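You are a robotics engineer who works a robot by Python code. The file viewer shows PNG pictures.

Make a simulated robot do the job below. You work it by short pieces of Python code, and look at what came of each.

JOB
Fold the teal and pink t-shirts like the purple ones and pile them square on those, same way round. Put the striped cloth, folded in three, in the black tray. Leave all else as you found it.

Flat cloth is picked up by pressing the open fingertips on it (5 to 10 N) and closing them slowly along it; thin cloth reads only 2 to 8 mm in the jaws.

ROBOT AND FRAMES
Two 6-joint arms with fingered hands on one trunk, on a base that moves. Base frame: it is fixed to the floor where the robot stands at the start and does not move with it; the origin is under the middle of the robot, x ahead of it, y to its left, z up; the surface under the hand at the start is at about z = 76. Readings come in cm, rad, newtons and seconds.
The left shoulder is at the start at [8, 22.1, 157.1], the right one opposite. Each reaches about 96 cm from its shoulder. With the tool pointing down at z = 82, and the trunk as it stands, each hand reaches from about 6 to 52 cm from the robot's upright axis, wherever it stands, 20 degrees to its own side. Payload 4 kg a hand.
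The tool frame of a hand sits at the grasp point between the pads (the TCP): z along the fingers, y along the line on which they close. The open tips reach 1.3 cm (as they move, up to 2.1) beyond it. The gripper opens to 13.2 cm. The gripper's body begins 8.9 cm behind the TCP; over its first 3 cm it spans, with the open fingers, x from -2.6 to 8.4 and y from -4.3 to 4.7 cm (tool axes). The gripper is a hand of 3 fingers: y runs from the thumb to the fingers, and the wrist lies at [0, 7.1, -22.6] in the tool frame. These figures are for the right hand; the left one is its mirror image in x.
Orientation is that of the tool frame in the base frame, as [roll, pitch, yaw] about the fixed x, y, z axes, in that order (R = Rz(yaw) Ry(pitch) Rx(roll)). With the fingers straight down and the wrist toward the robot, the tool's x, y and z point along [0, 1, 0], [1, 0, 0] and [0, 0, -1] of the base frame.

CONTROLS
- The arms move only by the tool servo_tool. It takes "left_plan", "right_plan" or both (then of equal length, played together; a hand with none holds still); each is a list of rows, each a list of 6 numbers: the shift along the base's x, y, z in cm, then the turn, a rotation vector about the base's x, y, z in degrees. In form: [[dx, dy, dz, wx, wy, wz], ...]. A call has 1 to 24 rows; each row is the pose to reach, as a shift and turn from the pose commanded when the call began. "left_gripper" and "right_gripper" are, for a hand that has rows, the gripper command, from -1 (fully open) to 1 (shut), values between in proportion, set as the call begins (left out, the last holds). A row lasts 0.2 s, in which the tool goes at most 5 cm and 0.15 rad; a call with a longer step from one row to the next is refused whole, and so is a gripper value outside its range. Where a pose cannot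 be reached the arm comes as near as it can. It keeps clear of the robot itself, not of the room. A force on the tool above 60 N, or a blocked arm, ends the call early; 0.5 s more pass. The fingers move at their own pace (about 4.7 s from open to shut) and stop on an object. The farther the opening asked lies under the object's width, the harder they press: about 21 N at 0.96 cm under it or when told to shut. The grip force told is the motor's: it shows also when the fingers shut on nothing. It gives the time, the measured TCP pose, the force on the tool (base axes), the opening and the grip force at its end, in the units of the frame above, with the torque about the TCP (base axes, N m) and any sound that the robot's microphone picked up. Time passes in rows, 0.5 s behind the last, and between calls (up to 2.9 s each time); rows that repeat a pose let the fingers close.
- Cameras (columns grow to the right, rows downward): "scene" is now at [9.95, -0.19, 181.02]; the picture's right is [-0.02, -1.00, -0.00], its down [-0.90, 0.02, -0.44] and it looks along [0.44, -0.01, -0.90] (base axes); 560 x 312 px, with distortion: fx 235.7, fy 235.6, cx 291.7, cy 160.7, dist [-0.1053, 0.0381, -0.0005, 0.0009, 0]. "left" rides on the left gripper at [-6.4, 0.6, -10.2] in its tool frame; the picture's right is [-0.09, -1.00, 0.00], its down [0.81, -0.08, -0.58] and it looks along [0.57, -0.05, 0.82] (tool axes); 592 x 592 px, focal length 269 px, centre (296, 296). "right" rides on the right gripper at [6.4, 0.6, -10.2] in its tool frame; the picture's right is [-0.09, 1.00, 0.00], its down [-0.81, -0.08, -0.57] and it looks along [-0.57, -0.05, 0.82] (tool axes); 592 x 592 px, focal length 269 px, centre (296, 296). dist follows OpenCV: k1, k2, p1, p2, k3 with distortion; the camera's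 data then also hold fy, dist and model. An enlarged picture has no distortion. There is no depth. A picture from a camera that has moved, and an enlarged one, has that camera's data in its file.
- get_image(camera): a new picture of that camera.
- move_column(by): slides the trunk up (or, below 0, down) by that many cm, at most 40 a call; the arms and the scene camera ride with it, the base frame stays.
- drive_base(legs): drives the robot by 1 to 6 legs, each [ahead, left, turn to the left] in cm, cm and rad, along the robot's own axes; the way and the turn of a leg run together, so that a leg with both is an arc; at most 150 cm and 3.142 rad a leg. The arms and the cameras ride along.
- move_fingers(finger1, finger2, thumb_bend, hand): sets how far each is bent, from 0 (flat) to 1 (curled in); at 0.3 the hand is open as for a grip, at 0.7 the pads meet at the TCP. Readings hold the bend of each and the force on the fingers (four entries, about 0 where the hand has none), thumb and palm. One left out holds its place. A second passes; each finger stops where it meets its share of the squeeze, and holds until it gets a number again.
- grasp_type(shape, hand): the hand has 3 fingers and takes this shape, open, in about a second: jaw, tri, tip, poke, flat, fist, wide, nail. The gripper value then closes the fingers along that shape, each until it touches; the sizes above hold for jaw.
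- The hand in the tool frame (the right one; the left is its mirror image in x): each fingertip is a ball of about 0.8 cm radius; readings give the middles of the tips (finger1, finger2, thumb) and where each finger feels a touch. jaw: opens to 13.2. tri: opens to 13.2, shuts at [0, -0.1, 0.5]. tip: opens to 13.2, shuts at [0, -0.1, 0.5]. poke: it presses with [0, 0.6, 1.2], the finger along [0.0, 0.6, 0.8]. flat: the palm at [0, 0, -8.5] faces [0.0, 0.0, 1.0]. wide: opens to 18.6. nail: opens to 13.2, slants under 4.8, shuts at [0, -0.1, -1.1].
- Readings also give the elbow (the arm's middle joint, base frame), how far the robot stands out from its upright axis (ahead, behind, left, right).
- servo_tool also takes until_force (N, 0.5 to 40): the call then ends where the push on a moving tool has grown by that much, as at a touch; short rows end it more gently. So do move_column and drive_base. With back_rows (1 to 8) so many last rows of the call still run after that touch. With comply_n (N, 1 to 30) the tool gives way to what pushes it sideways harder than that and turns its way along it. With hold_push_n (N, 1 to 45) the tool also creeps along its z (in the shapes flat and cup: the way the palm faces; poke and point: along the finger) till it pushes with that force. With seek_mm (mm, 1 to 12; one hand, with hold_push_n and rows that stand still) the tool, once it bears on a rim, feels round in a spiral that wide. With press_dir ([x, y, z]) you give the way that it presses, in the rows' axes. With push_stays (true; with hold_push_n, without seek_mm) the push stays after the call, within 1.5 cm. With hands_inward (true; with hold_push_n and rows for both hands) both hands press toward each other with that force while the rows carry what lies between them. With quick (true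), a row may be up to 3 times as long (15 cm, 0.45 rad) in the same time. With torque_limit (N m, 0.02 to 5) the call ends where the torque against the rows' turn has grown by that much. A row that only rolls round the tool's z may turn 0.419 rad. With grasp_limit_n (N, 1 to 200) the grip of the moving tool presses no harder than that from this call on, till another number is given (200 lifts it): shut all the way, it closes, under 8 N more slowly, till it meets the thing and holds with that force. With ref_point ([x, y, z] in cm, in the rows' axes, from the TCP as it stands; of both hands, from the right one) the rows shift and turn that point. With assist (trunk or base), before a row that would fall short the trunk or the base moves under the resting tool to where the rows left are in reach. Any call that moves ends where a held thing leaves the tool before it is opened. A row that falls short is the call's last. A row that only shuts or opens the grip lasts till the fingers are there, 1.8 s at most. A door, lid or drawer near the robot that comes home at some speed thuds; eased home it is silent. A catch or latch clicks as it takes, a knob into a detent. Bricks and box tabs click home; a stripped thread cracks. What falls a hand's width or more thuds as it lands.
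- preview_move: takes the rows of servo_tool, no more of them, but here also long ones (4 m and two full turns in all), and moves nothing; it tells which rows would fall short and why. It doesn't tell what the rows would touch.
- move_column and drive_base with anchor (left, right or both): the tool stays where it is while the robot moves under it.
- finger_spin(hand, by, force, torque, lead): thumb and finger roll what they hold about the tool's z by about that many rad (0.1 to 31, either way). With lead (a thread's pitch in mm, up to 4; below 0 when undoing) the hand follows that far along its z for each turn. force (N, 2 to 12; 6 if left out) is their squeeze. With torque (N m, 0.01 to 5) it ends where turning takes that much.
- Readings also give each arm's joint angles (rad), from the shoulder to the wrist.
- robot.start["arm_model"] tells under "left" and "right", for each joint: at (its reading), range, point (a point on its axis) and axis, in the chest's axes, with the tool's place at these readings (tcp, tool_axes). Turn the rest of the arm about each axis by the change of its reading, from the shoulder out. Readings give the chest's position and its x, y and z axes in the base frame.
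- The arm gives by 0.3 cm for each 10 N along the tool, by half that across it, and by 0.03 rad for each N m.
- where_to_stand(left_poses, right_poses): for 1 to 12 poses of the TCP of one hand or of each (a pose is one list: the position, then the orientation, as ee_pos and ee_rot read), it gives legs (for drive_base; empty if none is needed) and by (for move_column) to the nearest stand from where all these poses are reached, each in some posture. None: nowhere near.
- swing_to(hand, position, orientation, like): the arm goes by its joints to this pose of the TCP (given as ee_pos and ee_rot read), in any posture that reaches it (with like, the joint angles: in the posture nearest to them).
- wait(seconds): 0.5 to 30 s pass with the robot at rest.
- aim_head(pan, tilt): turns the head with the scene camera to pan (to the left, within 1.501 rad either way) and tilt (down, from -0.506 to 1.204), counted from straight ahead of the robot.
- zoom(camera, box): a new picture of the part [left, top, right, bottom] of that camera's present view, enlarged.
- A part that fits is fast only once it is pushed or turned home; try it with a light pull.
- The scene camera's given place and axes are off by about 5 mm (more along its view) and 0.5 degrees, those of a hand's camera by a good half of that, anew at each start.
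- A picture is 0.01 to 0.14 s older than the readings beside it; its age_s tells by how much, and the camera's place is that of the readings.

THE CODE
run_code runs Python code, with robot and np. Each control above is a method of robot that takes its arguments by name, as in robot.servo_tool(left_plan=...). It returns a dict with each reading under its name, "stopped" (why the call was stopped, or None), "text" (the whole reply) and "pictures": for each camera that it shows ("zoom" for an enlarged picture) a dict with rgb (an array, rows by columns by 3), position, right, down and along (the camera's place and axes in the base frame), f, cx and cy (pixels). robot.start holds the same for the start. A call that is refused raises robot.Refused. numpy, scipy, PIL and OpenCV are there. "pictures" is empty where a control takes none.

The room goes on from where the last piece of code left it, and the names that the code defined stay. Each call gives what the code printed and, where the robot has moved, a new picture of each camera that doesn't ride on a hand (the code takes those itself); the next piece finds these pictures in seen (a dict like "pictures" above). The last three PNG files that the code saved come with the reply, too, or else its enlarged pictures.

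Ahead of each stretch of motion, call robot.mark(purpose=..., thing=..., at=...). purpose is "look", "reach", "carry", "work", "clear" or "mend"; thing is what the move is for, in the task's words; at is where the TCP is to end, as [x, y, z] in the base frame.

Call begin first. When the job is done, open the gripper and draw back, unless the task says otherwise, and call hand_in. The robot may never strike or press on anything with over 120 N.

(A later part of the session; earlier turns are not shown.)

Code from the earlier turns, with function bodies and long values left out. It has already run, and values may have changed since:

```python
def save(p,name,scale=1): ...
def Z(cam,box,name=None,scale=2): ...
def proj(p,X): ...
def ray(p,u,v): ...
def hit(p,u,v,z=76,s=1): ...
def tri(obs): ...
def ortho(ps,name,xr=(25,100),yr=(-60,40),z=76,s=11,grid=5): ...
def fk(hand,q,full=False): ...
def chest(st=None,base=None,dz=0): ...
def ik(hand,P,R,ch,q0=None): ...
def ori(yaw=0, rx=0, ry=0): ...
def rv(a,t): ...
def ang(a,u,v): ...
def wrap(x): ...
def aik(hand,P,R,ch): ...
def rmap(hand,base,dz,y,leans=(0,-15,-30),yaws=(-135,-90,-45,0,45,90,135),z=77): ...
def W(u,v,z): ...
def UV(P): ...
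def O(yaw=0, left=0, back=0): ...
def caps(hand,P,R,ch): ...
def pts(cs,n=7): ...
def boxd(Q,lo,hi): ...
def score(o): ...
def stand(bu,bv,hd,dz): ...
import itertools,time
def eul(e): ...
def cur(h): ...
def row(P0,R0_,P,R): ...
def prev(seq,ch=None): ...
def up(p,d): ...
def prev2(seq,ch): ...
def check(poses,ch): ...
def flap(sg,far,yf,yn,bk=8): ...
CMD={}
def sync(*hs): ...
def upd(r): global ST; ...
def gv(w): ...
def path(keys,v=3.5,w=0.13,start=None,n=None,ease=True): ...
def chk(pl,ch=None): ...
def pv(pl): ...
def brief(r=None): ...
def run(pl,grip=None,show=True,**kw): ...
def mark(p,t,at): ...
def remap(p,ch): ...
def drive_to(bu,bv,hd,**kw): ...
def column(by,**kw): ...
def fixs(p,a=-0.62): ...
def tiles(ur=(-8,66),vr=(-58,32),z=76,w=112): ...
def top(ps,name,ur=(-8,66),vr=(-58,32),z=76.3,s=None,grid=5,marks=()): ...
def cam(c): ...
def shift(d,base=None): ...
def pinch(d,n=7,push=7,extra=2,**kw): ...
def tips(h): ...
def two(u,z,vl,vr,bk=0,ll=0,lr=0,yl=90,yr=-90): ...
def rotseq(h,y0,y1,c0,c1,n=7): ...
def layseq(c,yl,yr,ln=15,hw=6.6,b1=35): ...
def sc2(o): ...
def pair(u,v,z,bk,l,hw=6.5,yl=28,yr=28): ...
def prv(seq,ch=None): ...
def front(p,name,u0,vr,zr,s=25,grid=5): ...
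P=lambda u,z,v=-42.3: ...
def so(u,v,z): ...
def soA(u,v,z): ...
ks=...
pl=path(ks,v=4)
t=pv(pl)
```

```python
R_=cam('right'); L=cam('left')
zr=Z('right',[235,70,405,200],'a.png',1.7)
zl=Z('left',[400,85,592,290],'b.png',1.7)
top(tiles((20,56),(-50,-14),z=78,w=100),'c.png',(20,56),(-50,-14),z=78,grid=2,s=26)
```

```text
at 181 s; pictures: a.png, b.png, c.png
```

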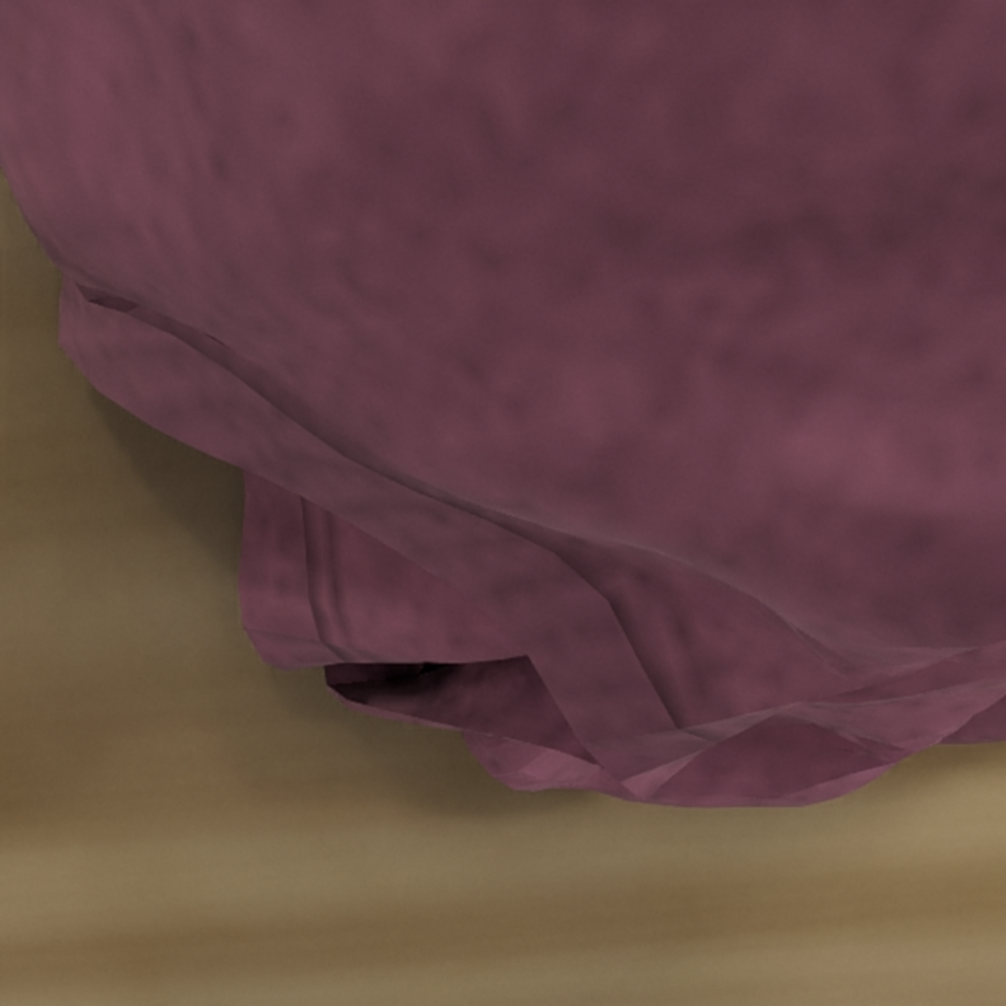

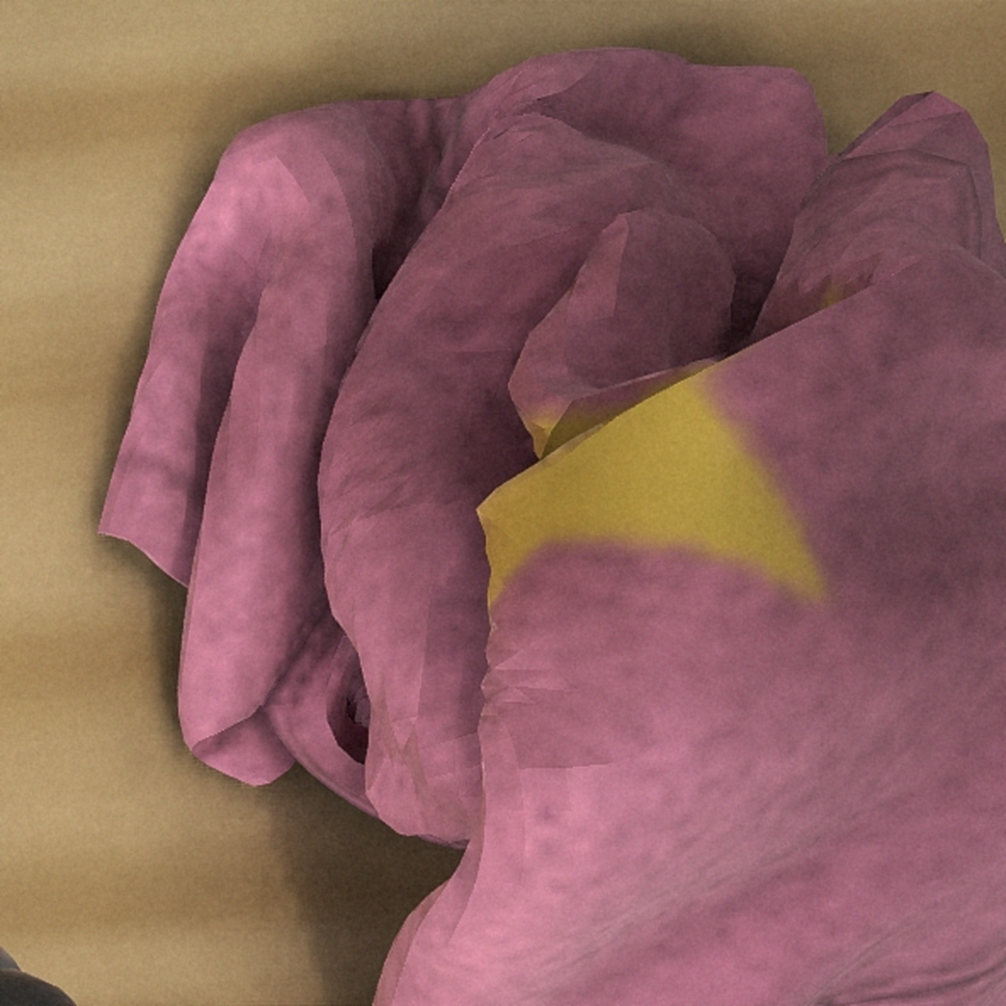

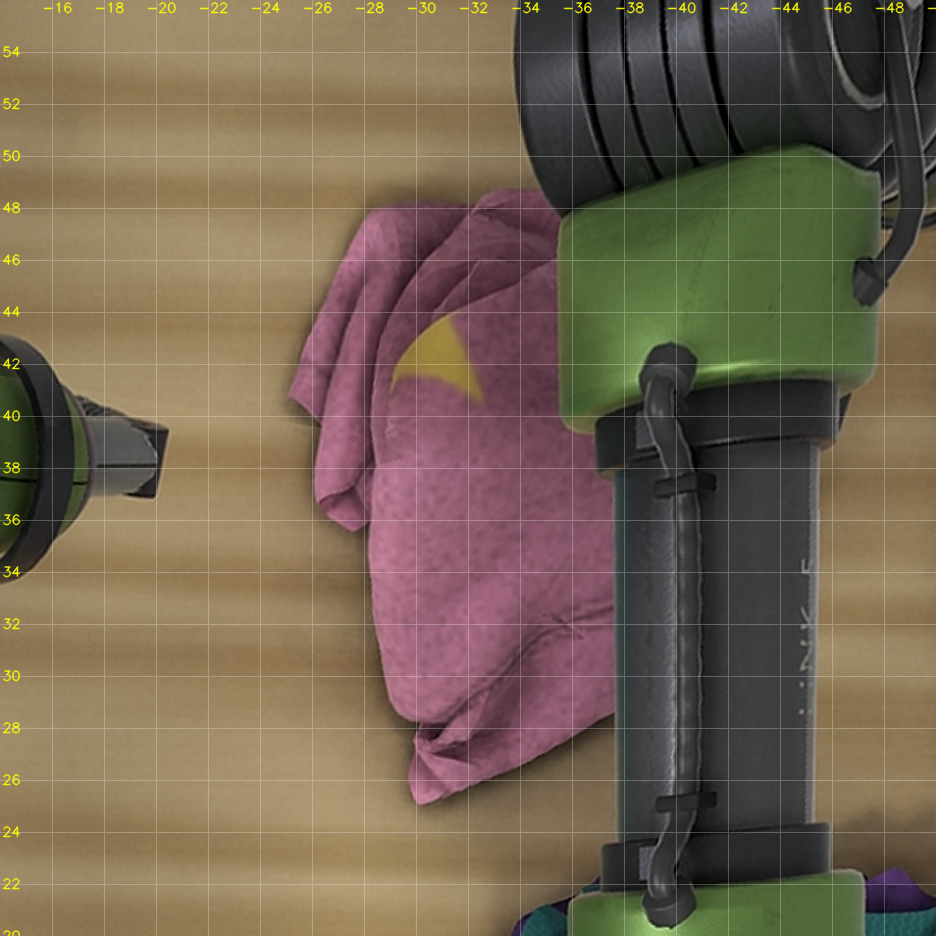

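```python
sync()
pl=path([{'left':(W(41,-24,83.5),O(92,4,20))},{'left':(W(42,-25.2,79.3),O(95,3,13))}],v=2.5); print(chk(pl)); t=pv(pl); print(t)
if 'every row' in t:
    r=run(pl,grip={'left':3.8}); print(tips('left'))
    Z('left',[150,110,450,400],'a.png',1.5)
    top(cam('left'),'b.png',(32,52),(-36,-16),z=77.5,marks=tips('left'),grid=2,s=40)
```

```text
(9, {'lshelf': (2.7, 8)})
every row is in reach
t=183.0 stop=None
 l uvz=[ 41.96 -25.19  79.22] F=[-0.1, 0.0, 0.1] w=3.76 ff=0.1 fing=[0.0, 0.1, 0.1, 0.1, 0.1, 0.0]
 r uvz=[ 41.01 -39.06  92.02] F=[-0.2, 0.4, -1.2] w=4.89 ff=0.0 fing=[0.1, 0.0, 0.0, 0.1, 0.0, 0.0]
[array([ 42.98, -22.37,  78.86]), array([ 40.65, -22.64,  78.24]), array([ 42.32, -28.04,  79.08])]
at 183 s; pictures: scene, a.png, b.png
```

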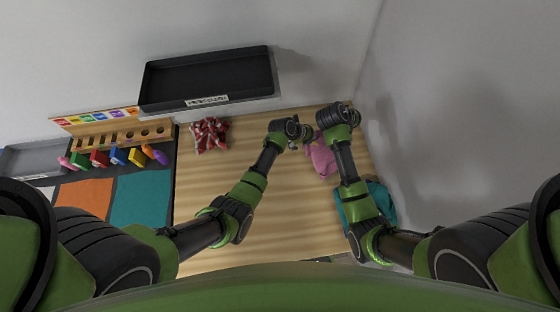

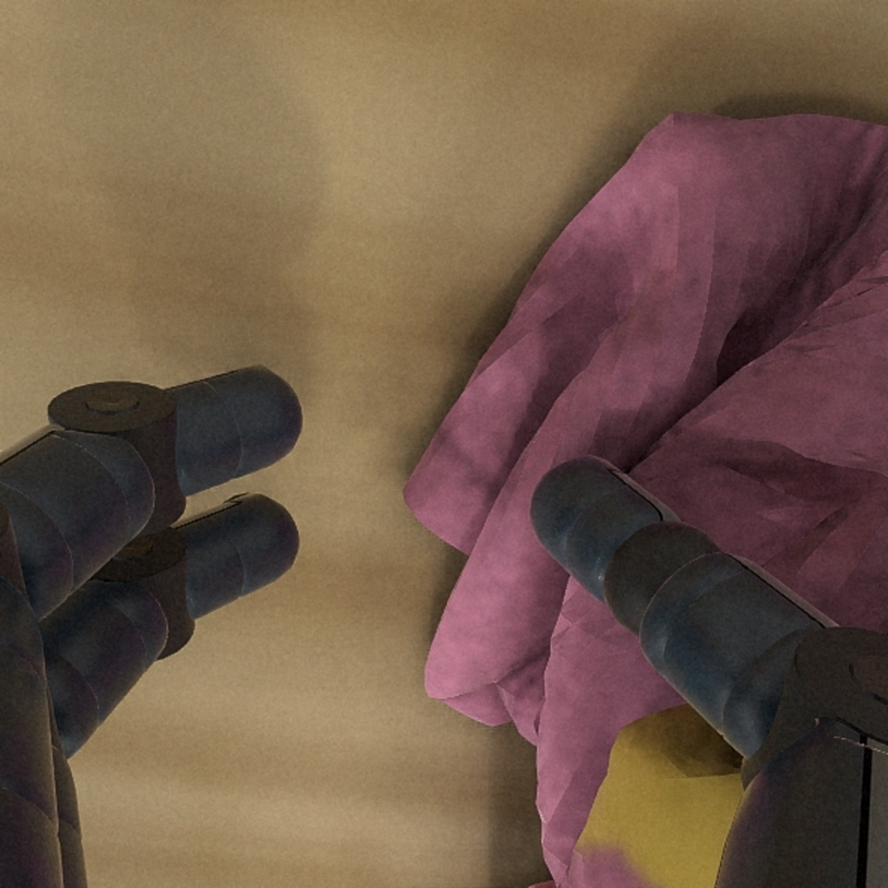

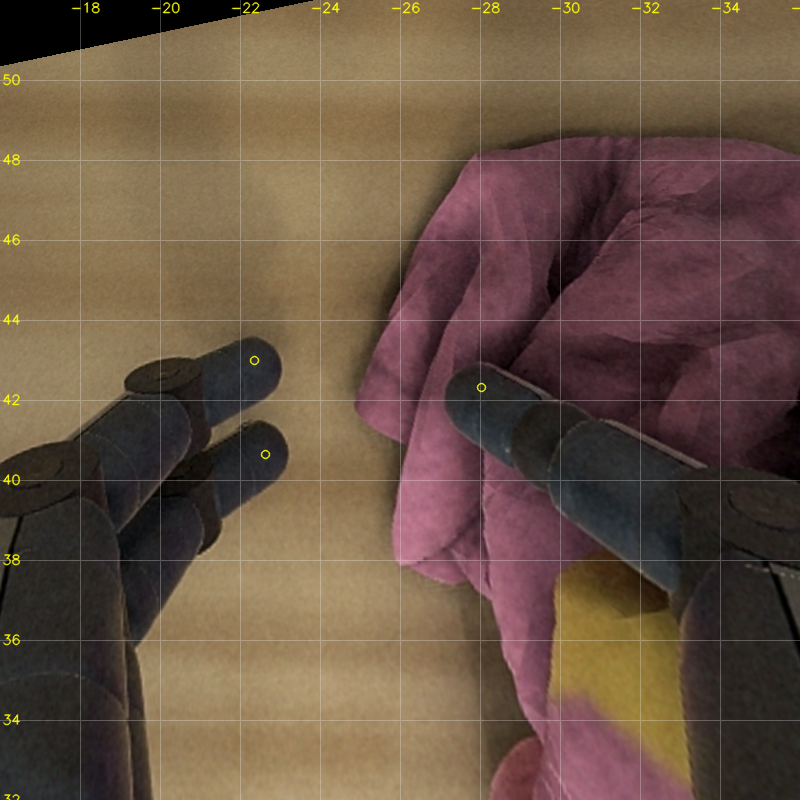

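```python
sync()
run(path([{'left':(W(42.4,-25.7,78.4),O(95,-2,12))}],v=0.6,ease=False),show=False)
run([{'left':CMD['left']}]*4,hold_push_n=5)
r=pinch({'left':(0,-1.2,0)},n=6,push=6,extra=3)
Z('left',[170,150,420,370],'a.png',1.5)
```

```text
resync left 0.57
t=185.2 stop=None
 l uvz=[ 42.51 -25.74  77.84] F=[-0.7, -0.6, 3.3] w=3.78 ff=0.1 fing=[0.0, 0.1, 0.0, 0.0, 0.0, 0.1]
 r uvz=[ 40.98 -39.06  92.02] F=[-0.1, 0.5, -1.0] w=4.89 ff=0.0 fing=[0.1, 0.0, 0.0, 0.0, 0.0, 0.0]
resync left 0.18
t=187.7 stop=None
 l uvz=[ 42.68 -26.98  77.86] F=[0.2, 1.2, 5.6] w=0.00 ff=20.8 fing=[0.1, 3.8, 0.1, 0.0, 0.1, 0.0]
 r uvz=[ 41.01 -39.04  92.03] F=[0.1, 0.6, -1.2] w=4.89 ff=0.1 fing=[0.1, 0.0, 0.0, 0.0, 0.1, 0.0]
at 188 s; pictures: scene, a.png
```

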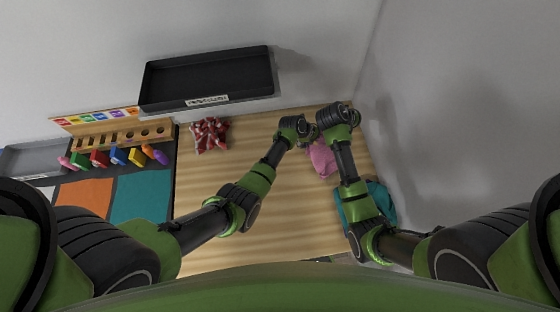

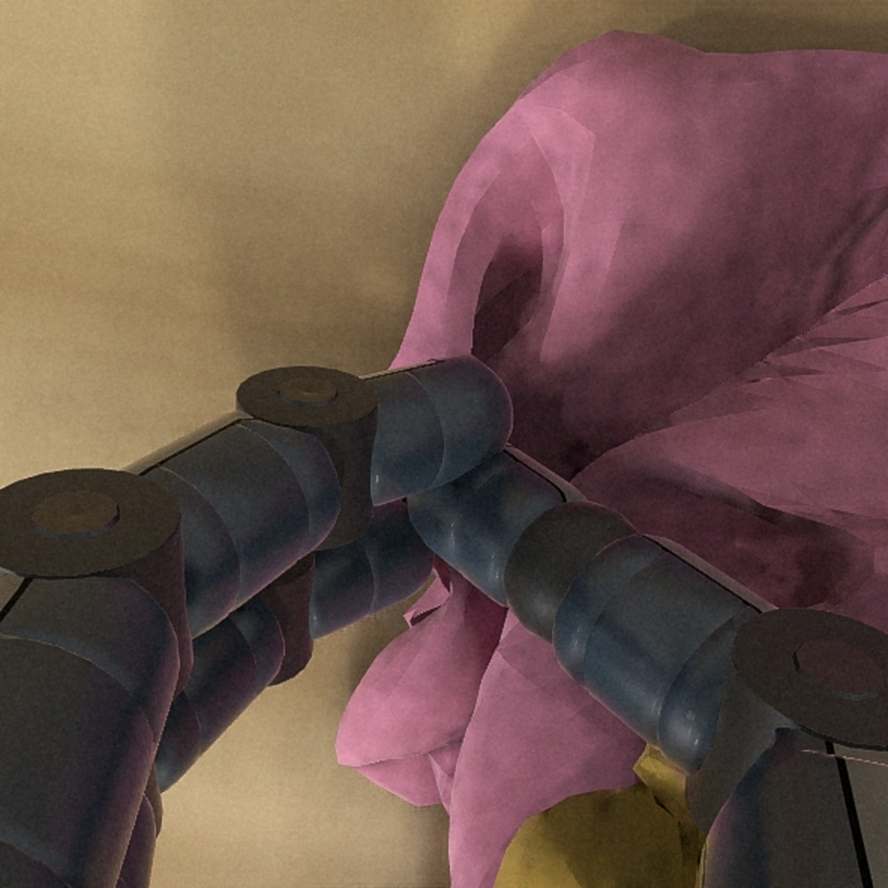

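```python
sync(); mark('work','pink t-shirt',W(26,14,86))
pl=path([{'left':(W(39,-23,82),O(95,0,14))},{'left':(W(32,-10,88),O(95,0,14))},{'left':(W(24,12,88),O(90,0,14))}],v=3); print(chk(pl)); t=pv(pl); print(t)
if 'every row' in t: run(pl)
save(cam('left'),'a.png',1.3); save(cam('right'),'b.png',1.3)
top(tiles((5,56),(-45,25),z=77,w=112),'c.png',(5,56),(-45,25),z=77.5)
```

```text
(17, {'lj': (0.15, 16, 5), 'lshelf': (2.9, 0)})
every row is in reach
t=191.8 stop=None
 l uvz=[23.88 12.1  87.69] F=[0.0, -0.8, -1.1] w=0.00 ff=9.1 fing=[0.0, 0.1, 0.0, 0.1, 0.1, 0.0]
 r uvz=[ 41.02 -39.01  92.02] F=[0.1, 0.7, -1.5] w=4.89 ff=0.1 fing=[0.0, 0.1, 0.0, 0.0, 0.0, 0.0]
at 192 s; pictures: scene, a.png, b.png, c.png
```

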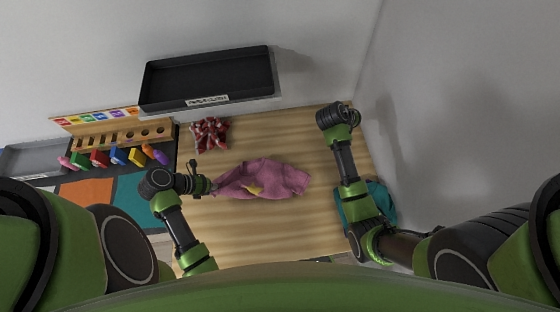

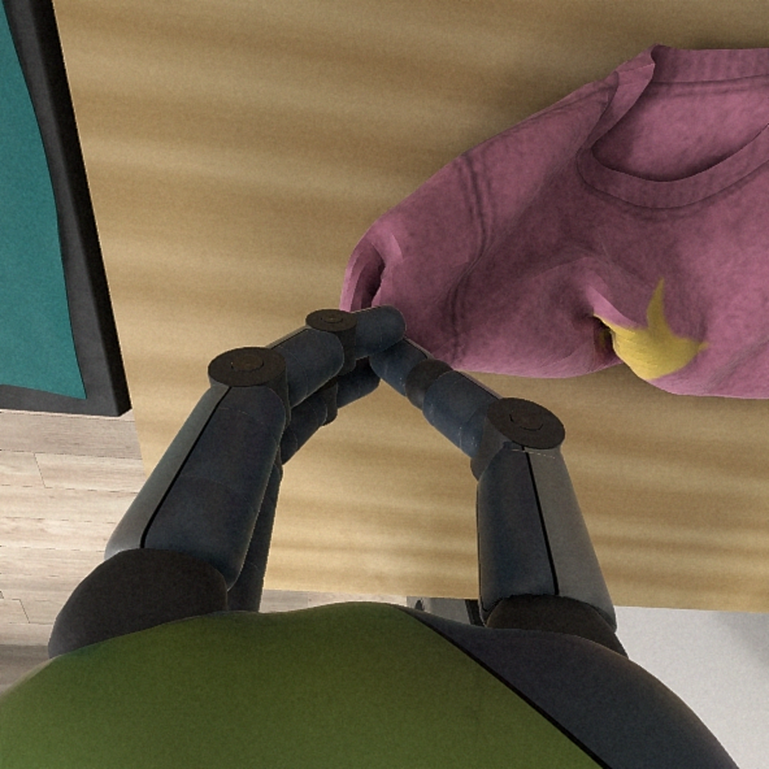

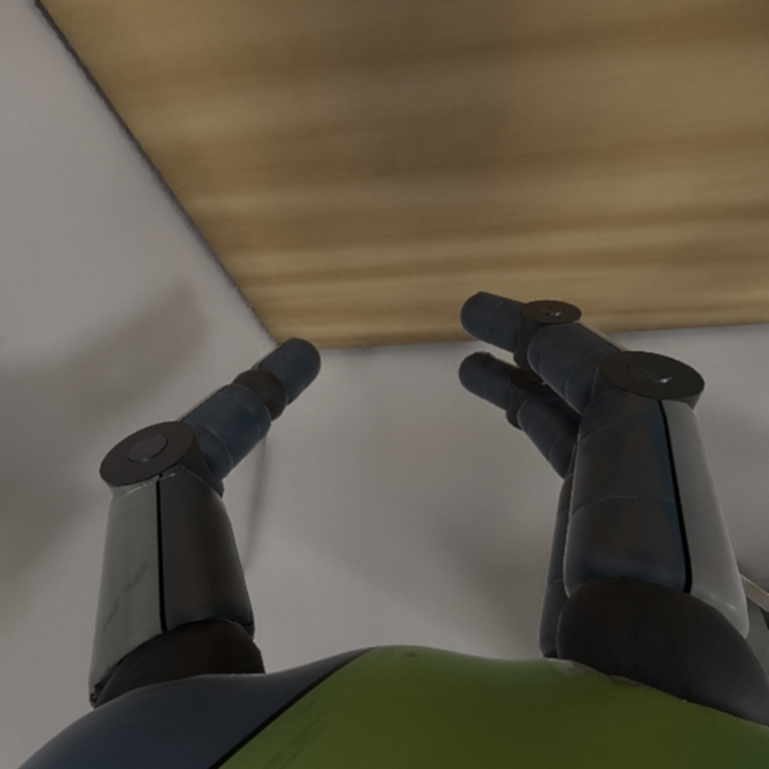

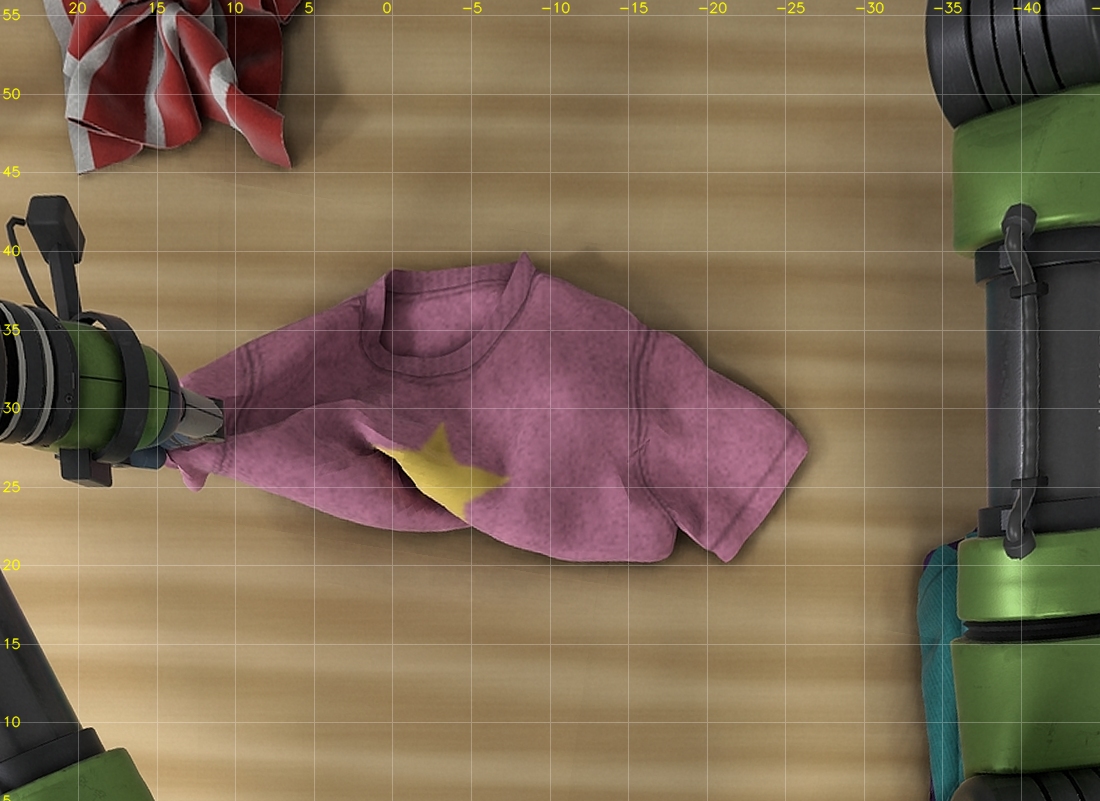

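```python
sync()
pl=path([{'left':(W(26,15.5,83),O(90,0,8)),'right':(W(37,-33,90),O(60,3,30))},{'left':(W(27.5,17.8,79.2),O(90,0,4)),'right':(W(34,-27,89),O(35,3,32))}],v=2.5); print(chk(pl)); t=pv(pl); print(t)
if 'every row' in t:
    run(pl,show=False)
    mark('reach','pink t-shirt',W(32,10,79))
    run(path([{'left':(W(27.5,18.2,79.8),O(90,0,4))}],n=5,ease=False),grip={'left':3.8},show=False)
    pl=path([{'left':(W(28,18,84),O(85,0,10)),'right':(W(33,-24,88),O(15,2,32))},{'left':(W(30,14,87),O(40,0,30)),'right':(W(32,-20,87),O(-15,0,32))}],v=2.5); print(chk(pl)); t=pv(pl); print(t)
    if 'every row' in t: run(pl,grip={'right':3.8})
save(cam('left'),'a.png',1.3); save(cam('right'),'b.png',1.3)
top(tiles((12,46),(-32,24),z=77,w=112),'c.png',(12,46),(-32,24),z=77)
```

```text
(9, {'lj': (0.12, 4, 5), 'rj': (-0.03, 8, 5)})
right hand would fall short: row 8, 9 (row 8: joint 5 at its end (1 is at the shoulder); short by 0.6 cm and 0.035 rad; the last pose is in reach with the trunk moved by 5.0 cm; with assist the robot looks for a place from which the rows are in reach)
at 192 s; pictures: scene, a.png, b.png, c.png
```

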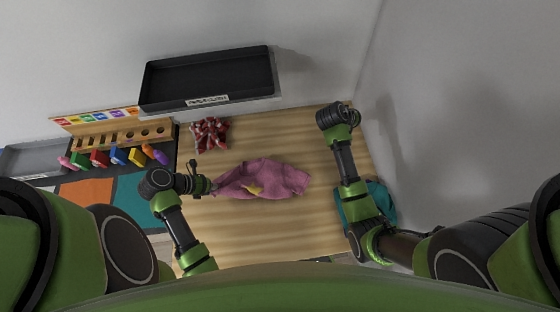

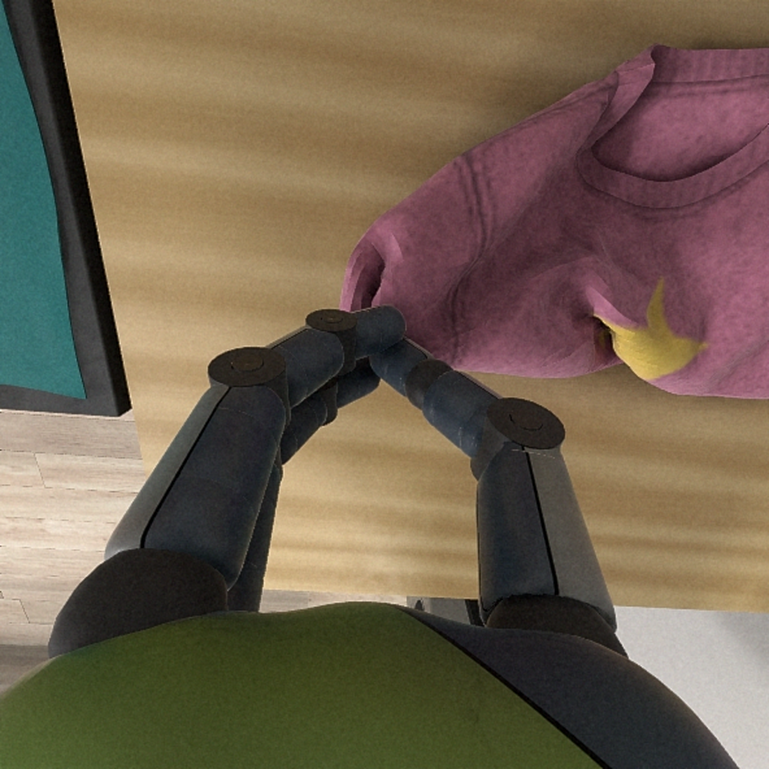

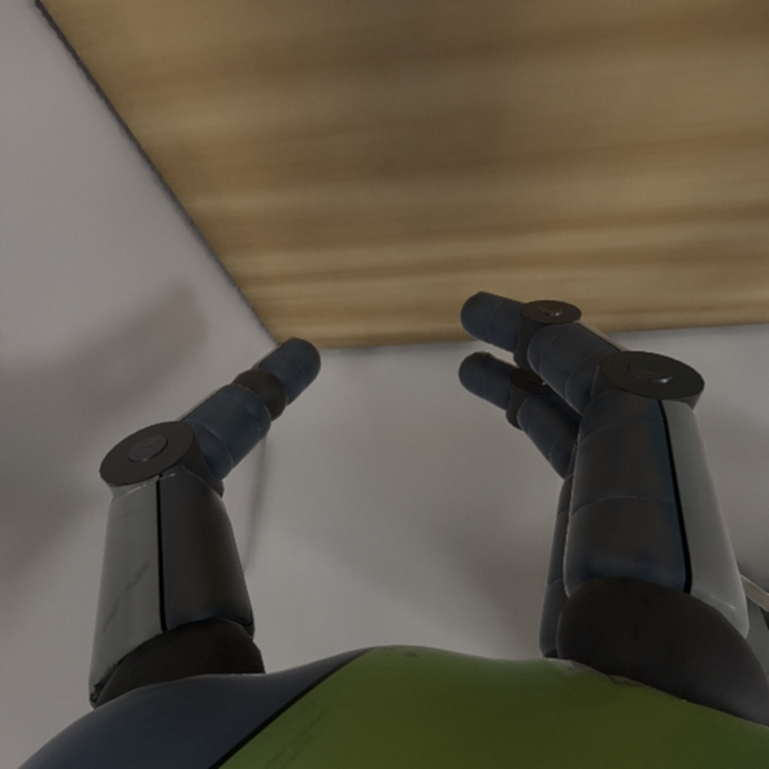

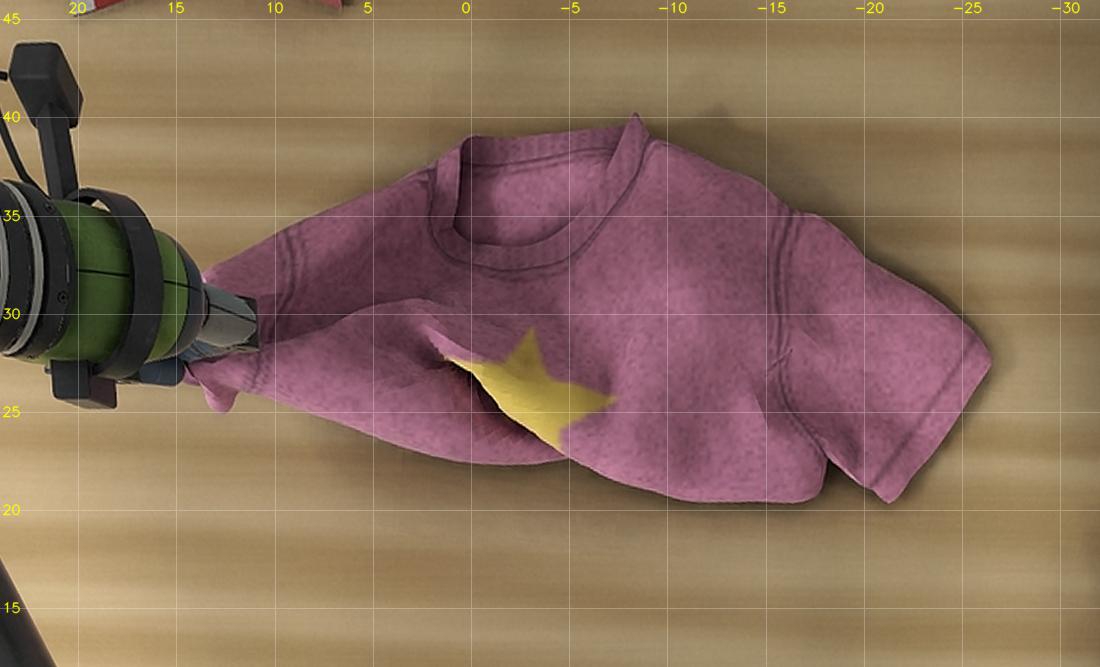

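```python
def sh(u,z,bk,yw,c=-3,hw=14,ll=0): return {'left':(W(u,c+hw,z),O(yw,ll,bk)),'right':(W(u,c-hw,z),O(-yw,-ll,bk))}
res=[]
for bu,dz,yw,bk0 in itertools.product([-17,-20,-23,-26],[0,-4,-8,-12],[25,45,60],[0,5]):
    ch=stand(bu,-3,0,dz)
    seq=[sh(32,77.7,bk0,yw),sh(31,84,20,yw),sh(30,100,50,yw),sh(39,118,70,yw),sh(20,98,55,yw),sh(1,79.5,35,yw)]
    sc=[round(score(check(p,ch)),1) for p in seq]; res.append((min(sc),bu,dz,yw,bk0,sc))
res.sort(key=lambda x:-x[0])
for r_ in res[:16]: print(r_)
```

```text
(3.7, -17, 0, 45, 5, [4.0, 9.3, 9.4, 3.7, 10.6, 4.2])
(3.7, -20, -4, 45, 5, [4.0, 9.3, 9.4, 3.7, 10.0, 8.7])
(3.7, -20, -4, 60, 0, [3.7, 10.7, 9.3, 3.7, 9.8, 8.7])
(3.7, -20, -4, 60, 5, [5.3, 10.7, 9.3, 3.7, 9.8, 8.7])
(3.7, -20, -8, 45, 5, [4.0, 9.3, 9.4, 3.7, 9.6, 8.7])
(3.7, -20, -8, 60, 0, [3.7, 10.7, 9.3, 3.7, 9.8, 8.7])
(3.7, -20, -8, 60, 5, [5.3, 10.7, 9.3, 3.7, 9.8, 8.7])
(3.7, -20, -12, 45, 5, [4.0, 6.9, 9.4, 3.7, 6.3, 8.7])
(3.7, -20, -12, 60, 0, [3.7, 10.7, 9.3, 3.7, 6.9, 8.7])
(3.7, -20, -12, 60, 5, [5.3, 10.7, 9.3, 3.7, 6.9, 8.7])
(3.7, -23, -4, 60, 5, [5.3, 10.7, 9.3, 3.7, 9.4, 8.7])
(3.7, -23, -8, 45, 5, [4.0, 9.3, 9.4, 3.7, 9.5, 8.7])
(3.7, -23, -8, 60, 0, [3.7, 10.7, 9.3, 3.7, 9.4, 8.7])
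(3.7, -23, -8, 60, 5, [5.3, 10.7, 9.3, 3.7, 9.4, 8.7])
(3.7, -23, -12, 45, 5, [4.0, 7.5, 9.4, 3.7, 7.8, 8.7])
(3.7, -23, -12, 60, 0, [3.7, 10.7, 9.3, 3.7, 8.4, 8.7])
at 192 s; pictures: none, as the robot has not moved
```

```python
sync(); ch4=stand(-23,-3,0,-8)
pre={'left':(W(29,13,92),O(50,0,24)),'right':(W(31,-19,92),O(-45,0,24))}
tg=remap(pre,ch4); print({h:UV(v[0]) for h,v in tg.items()})
k1=[{'left':(W(26,15.5,83),O(90,0,8)),'right':(W(40,-36,89),O(60,0,32))},{'left':(W(27.5,17.8,79.2),O(90,0,4)),'right':(W(39,-34,87),O(35,0,34))}]
pl=path(k1,v=2.5); print(chk(pl)); t=pv(pl); print(t)
if 'every row' in t:
    run(pl,show=False)
    mark('reach','pink t-shirt',W(32,10,79))
    run(path([{'left':(W(27.5,18.2,79.8),O(90,0,4)),'right':(W(38.5,-33.5,86),O(10,0,34))}],n=5,ease=False),grip={'left':3.8,'right':3.8},show=False)
    pl=path([{'left':(W(28.5,16.5,83.5),O(80,0,12)),'right':(W(38,-33,85),O(-10,0,32))},tg],v=3.5); print(chk(pl)); t=pv(pl); print(t)
    if 'every row' in t:
        run(pl); column(8); drive_to(-23,-3,0)
save(cam('left'),'a.png',1.3); save(cam('right'),'b.png',1.3)
top(tiles((12,46),(-32,24),z=77,w=112),'c.png',(12,46),(-32,24),z=77)
```

```text
{'left': array([37.13, -3.71, 84.04]), 'right': array([ 34.66, -35.67,  84.05])}
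(9, {'lj': (0.12, 4, 5), 'rj': (0.16, 8, 5)})
every row is in reach
(11, {'lj': (0.06, 2, 5), 'lshelf': (4.4, 10), 'rj': (0.1, 1, 5)})
every row is in reach
t=199.2 stop=None
 l uvz=[37.13 -3.71 84.04] F=[0.1, -0.5, 0.3] w=3.76 ff=0.1 fing=[0.0, 0.0, 0.0, 0.1, 0.0, 0.1]
 r uvz=[ 34.69 -35.71  84.08] F=[0.3, 0.7, -1.5] w=3.72 ff=0.0 fing=[0.0, 0.1, 0.1, 0.2, 0.0, 0.1]
chest [20.09, -6.47, 149.02] None
base [-23.34  -3.07   0.  ] 0.06935159210019157 None
at 203 s; pictures: scene, a.png, b.png, c.png
```

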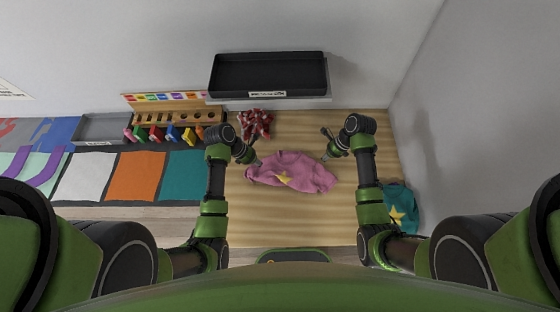

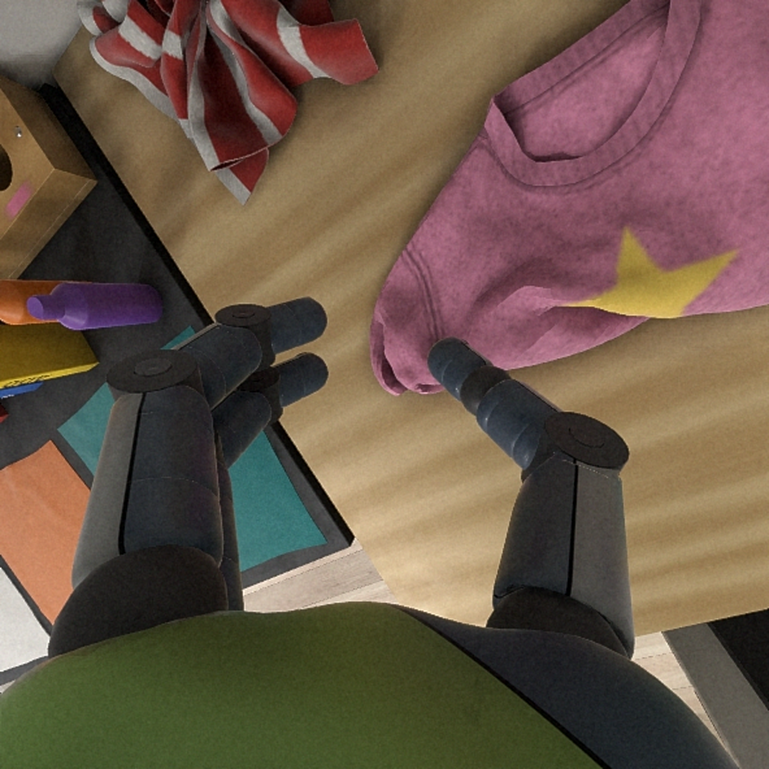

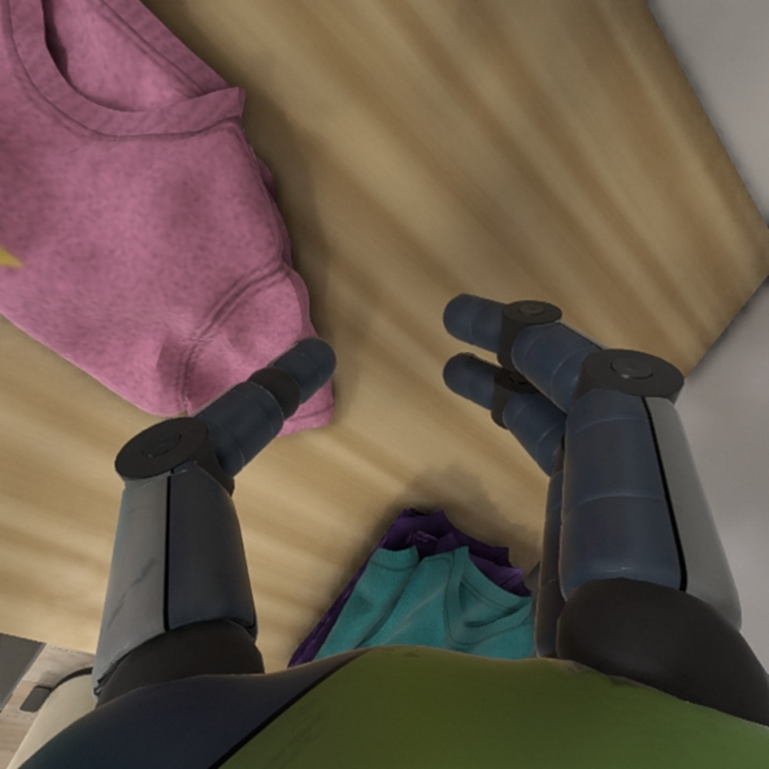

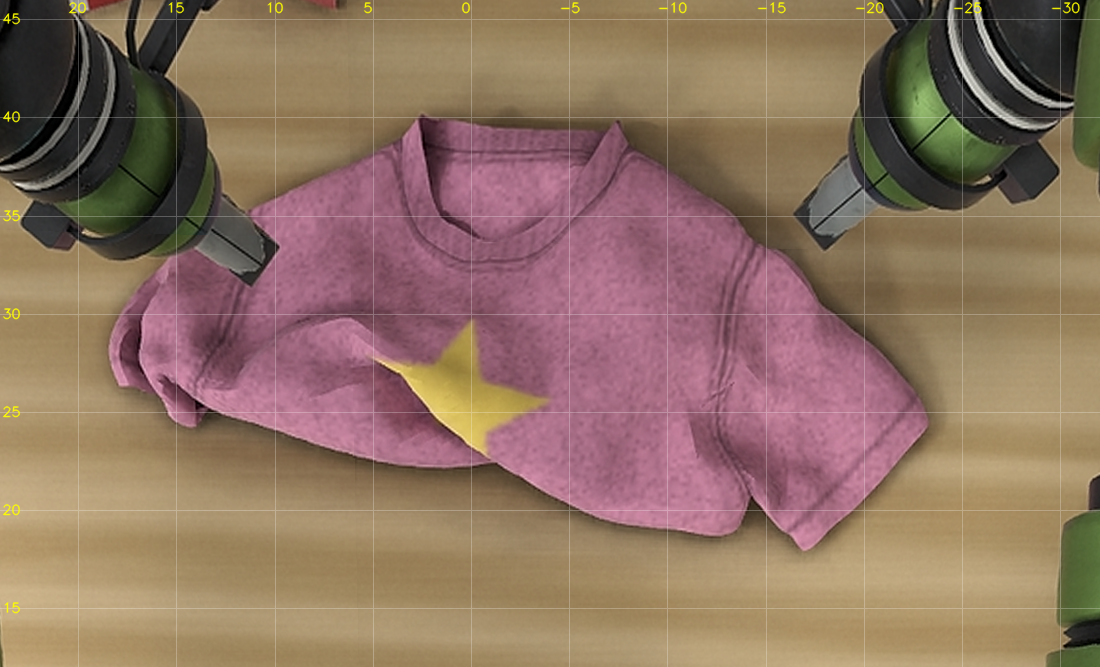

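```python
L=cam('left'); R_=cam('right'); S=fixs(cam('scene'))
for nm,c,lp,sp in [('r seam top',R_,(291,266),(33.6,-14.5)),('r collar tip',R_,(243,88),(39.9,-7.5)),('r sleeve tip',R_,(331,424),(24.3,-23.2)),('r armpit',R_,(186,414),(20.8,-14.2)),('l collar tip',L,(494,97),(40.1,2.5)),('star top',L,(626,228),(29.7,0)),('star r',L,(739,251),(25.6,-3.9))]:
    X,e=tri([(c,lp[0]/1.3,lp[1]/1.3),so(*sp,77)]); print(nm,UV(X),e)
Z('right',[150,50,290,340],'a.png',1.6); Z('left',[270,130,420,320],'b.png',1.6)
top(L,'c.png',(20,44),(-4,22),z=77,grid=2,s=36)
```

```text
r seam top [ 32.67 -14.37  78.86] [0.08, 0.08]
r collar tip [38.79 -7.36 79.14] [0.08, 0.08]
r sleeve tip [ 24.45 -23.42  76.74] [0.16, 0.16]
r armpit [ 20.35 -14.15  78.24] [0.09, 0.09]
l collar tip [39.31  2.56 77.96] [0.26, 0.26]
star top [28.49  0.11 79.32] [0.25, 0.25]
star r [24.35 -3.72 79.72] [0.21, 0.21]
at 203 s; pictures: a.png, b.png, c.png
```

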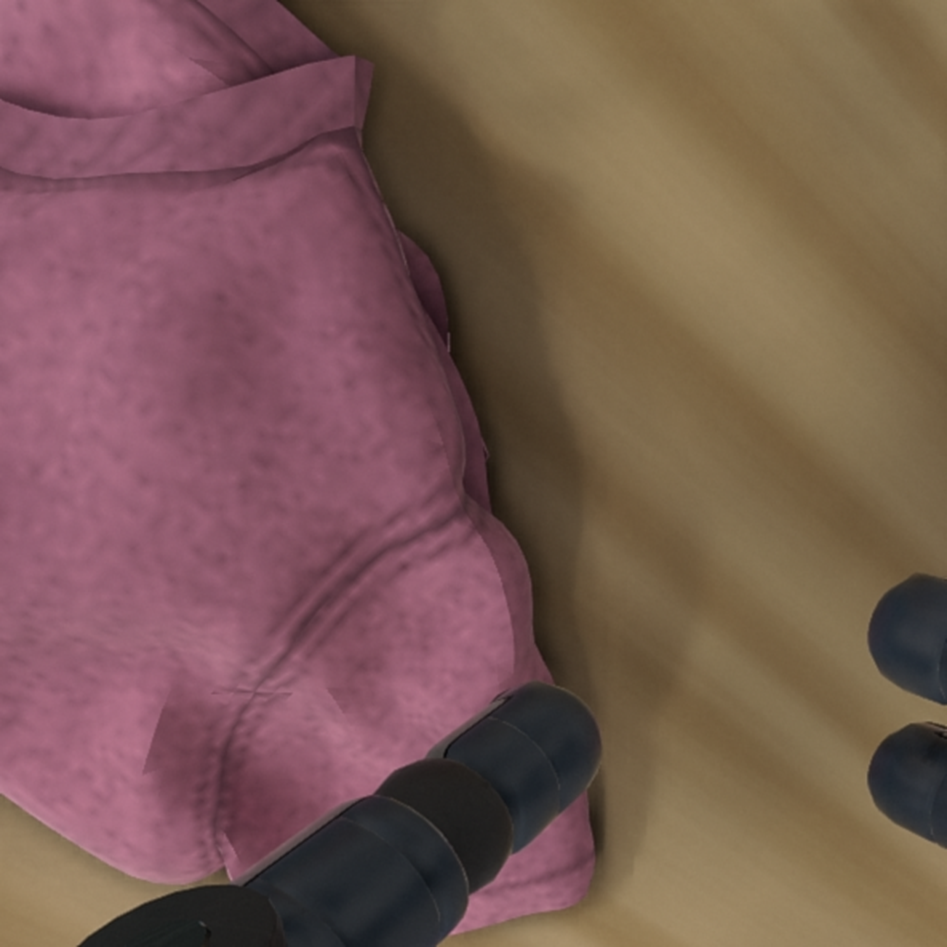

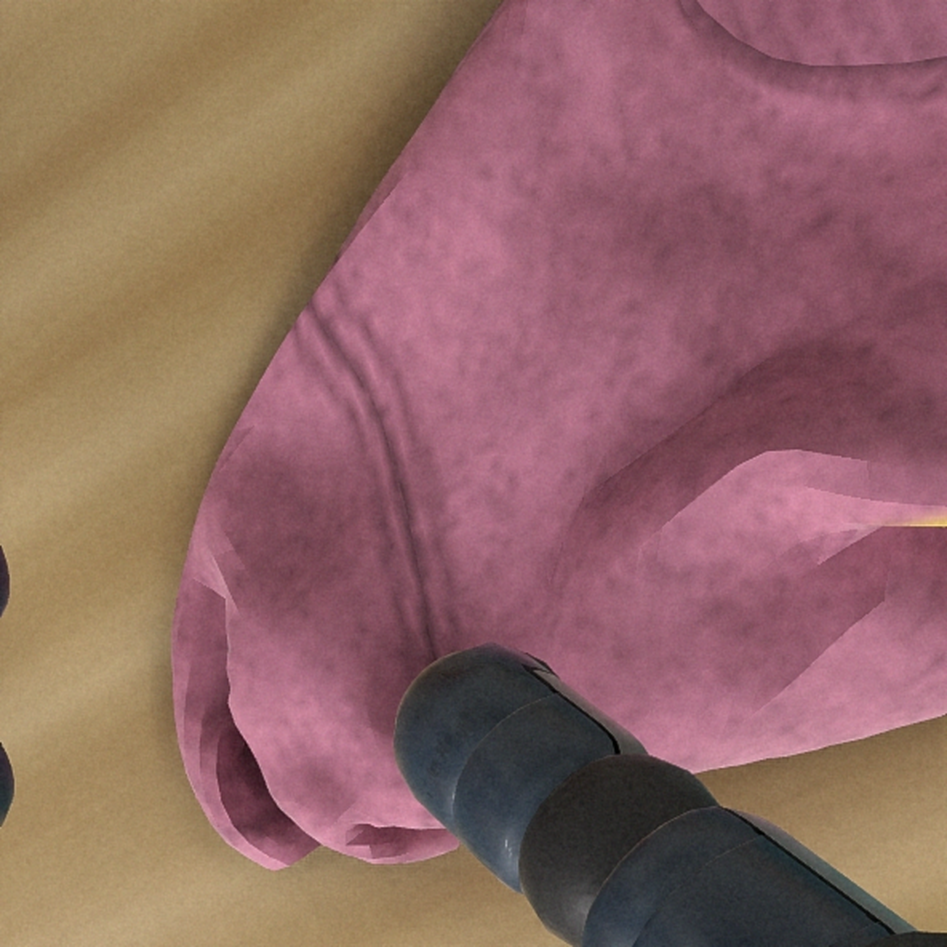

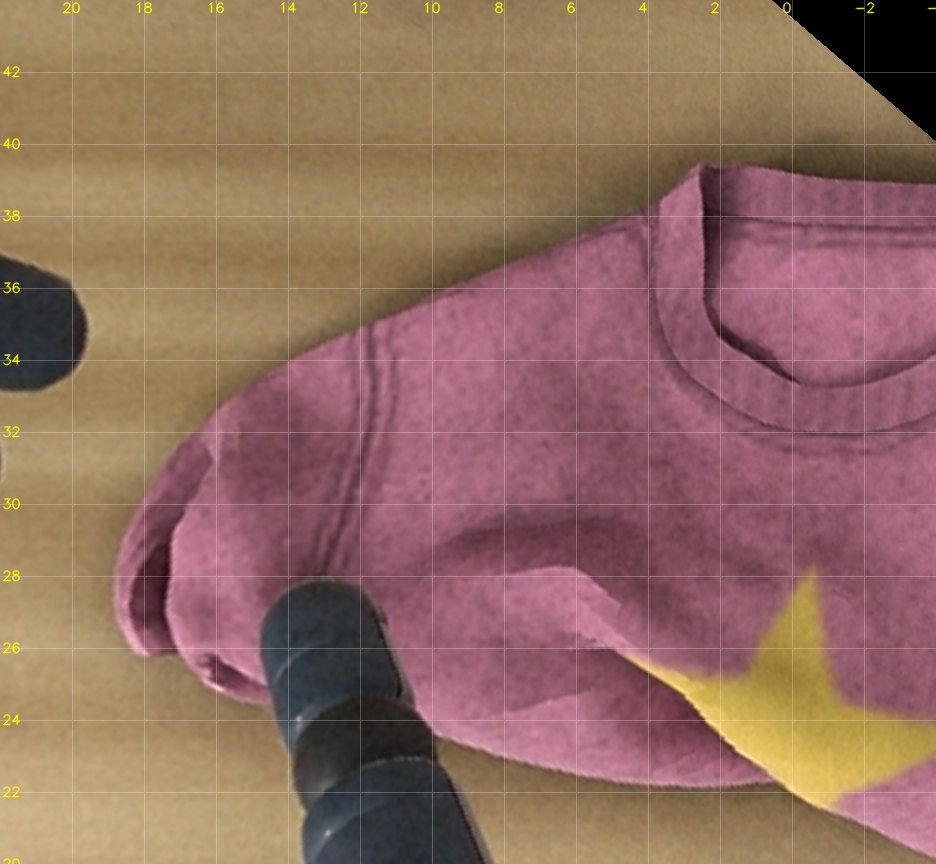

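```python
sync()
g={'left':(W(33.2,11.2,79.0),O(112)),'right':(W(31.2,-13.4,81.2),O(-122))}
pl=path([{'left':(W(32,12,85),O(88,0,9)),'right':(W(31,-15,86),O(-92,0,9))},g],v=2.5,w=0.14); print(chk(pl)); t=pv(pl); print(t)
if 'every row' in t:
    run(pl,grip={'left':4.0,'right':4.2})
    top(cam('left'),'a.png',(24,42),(2,20),z=76.9,marks=tips('left'),grid=2,s=45)
    top(cam('right'),'b.png',(22,40),(-23,-5),z=78.8,marks=tips('right'),grid=2,s=45)
```

```text
(12, {'lj': (0.24, 0, 5), 'rj': (0.21, 0, 5)})
every row is in reach
t=206.1 stop=None
 l uvz=[33.18 11.29 79.02] F=[0.2, 0.2, 0.1] w=3.91 ff=0.1 fing=[0.0, 0.0, 0.1, 0.0, 0.0, 0.0]
 r uvz=[ 31.18 -13.33  81.21] F=[0.3, 0.0, -0.2] w=4.07 ff=0.0 fing=[0.0, 0.0, 0.0, 0.1, 0.0, 0.0]
at 206 s; pictures: scene, a.png, b.png
```

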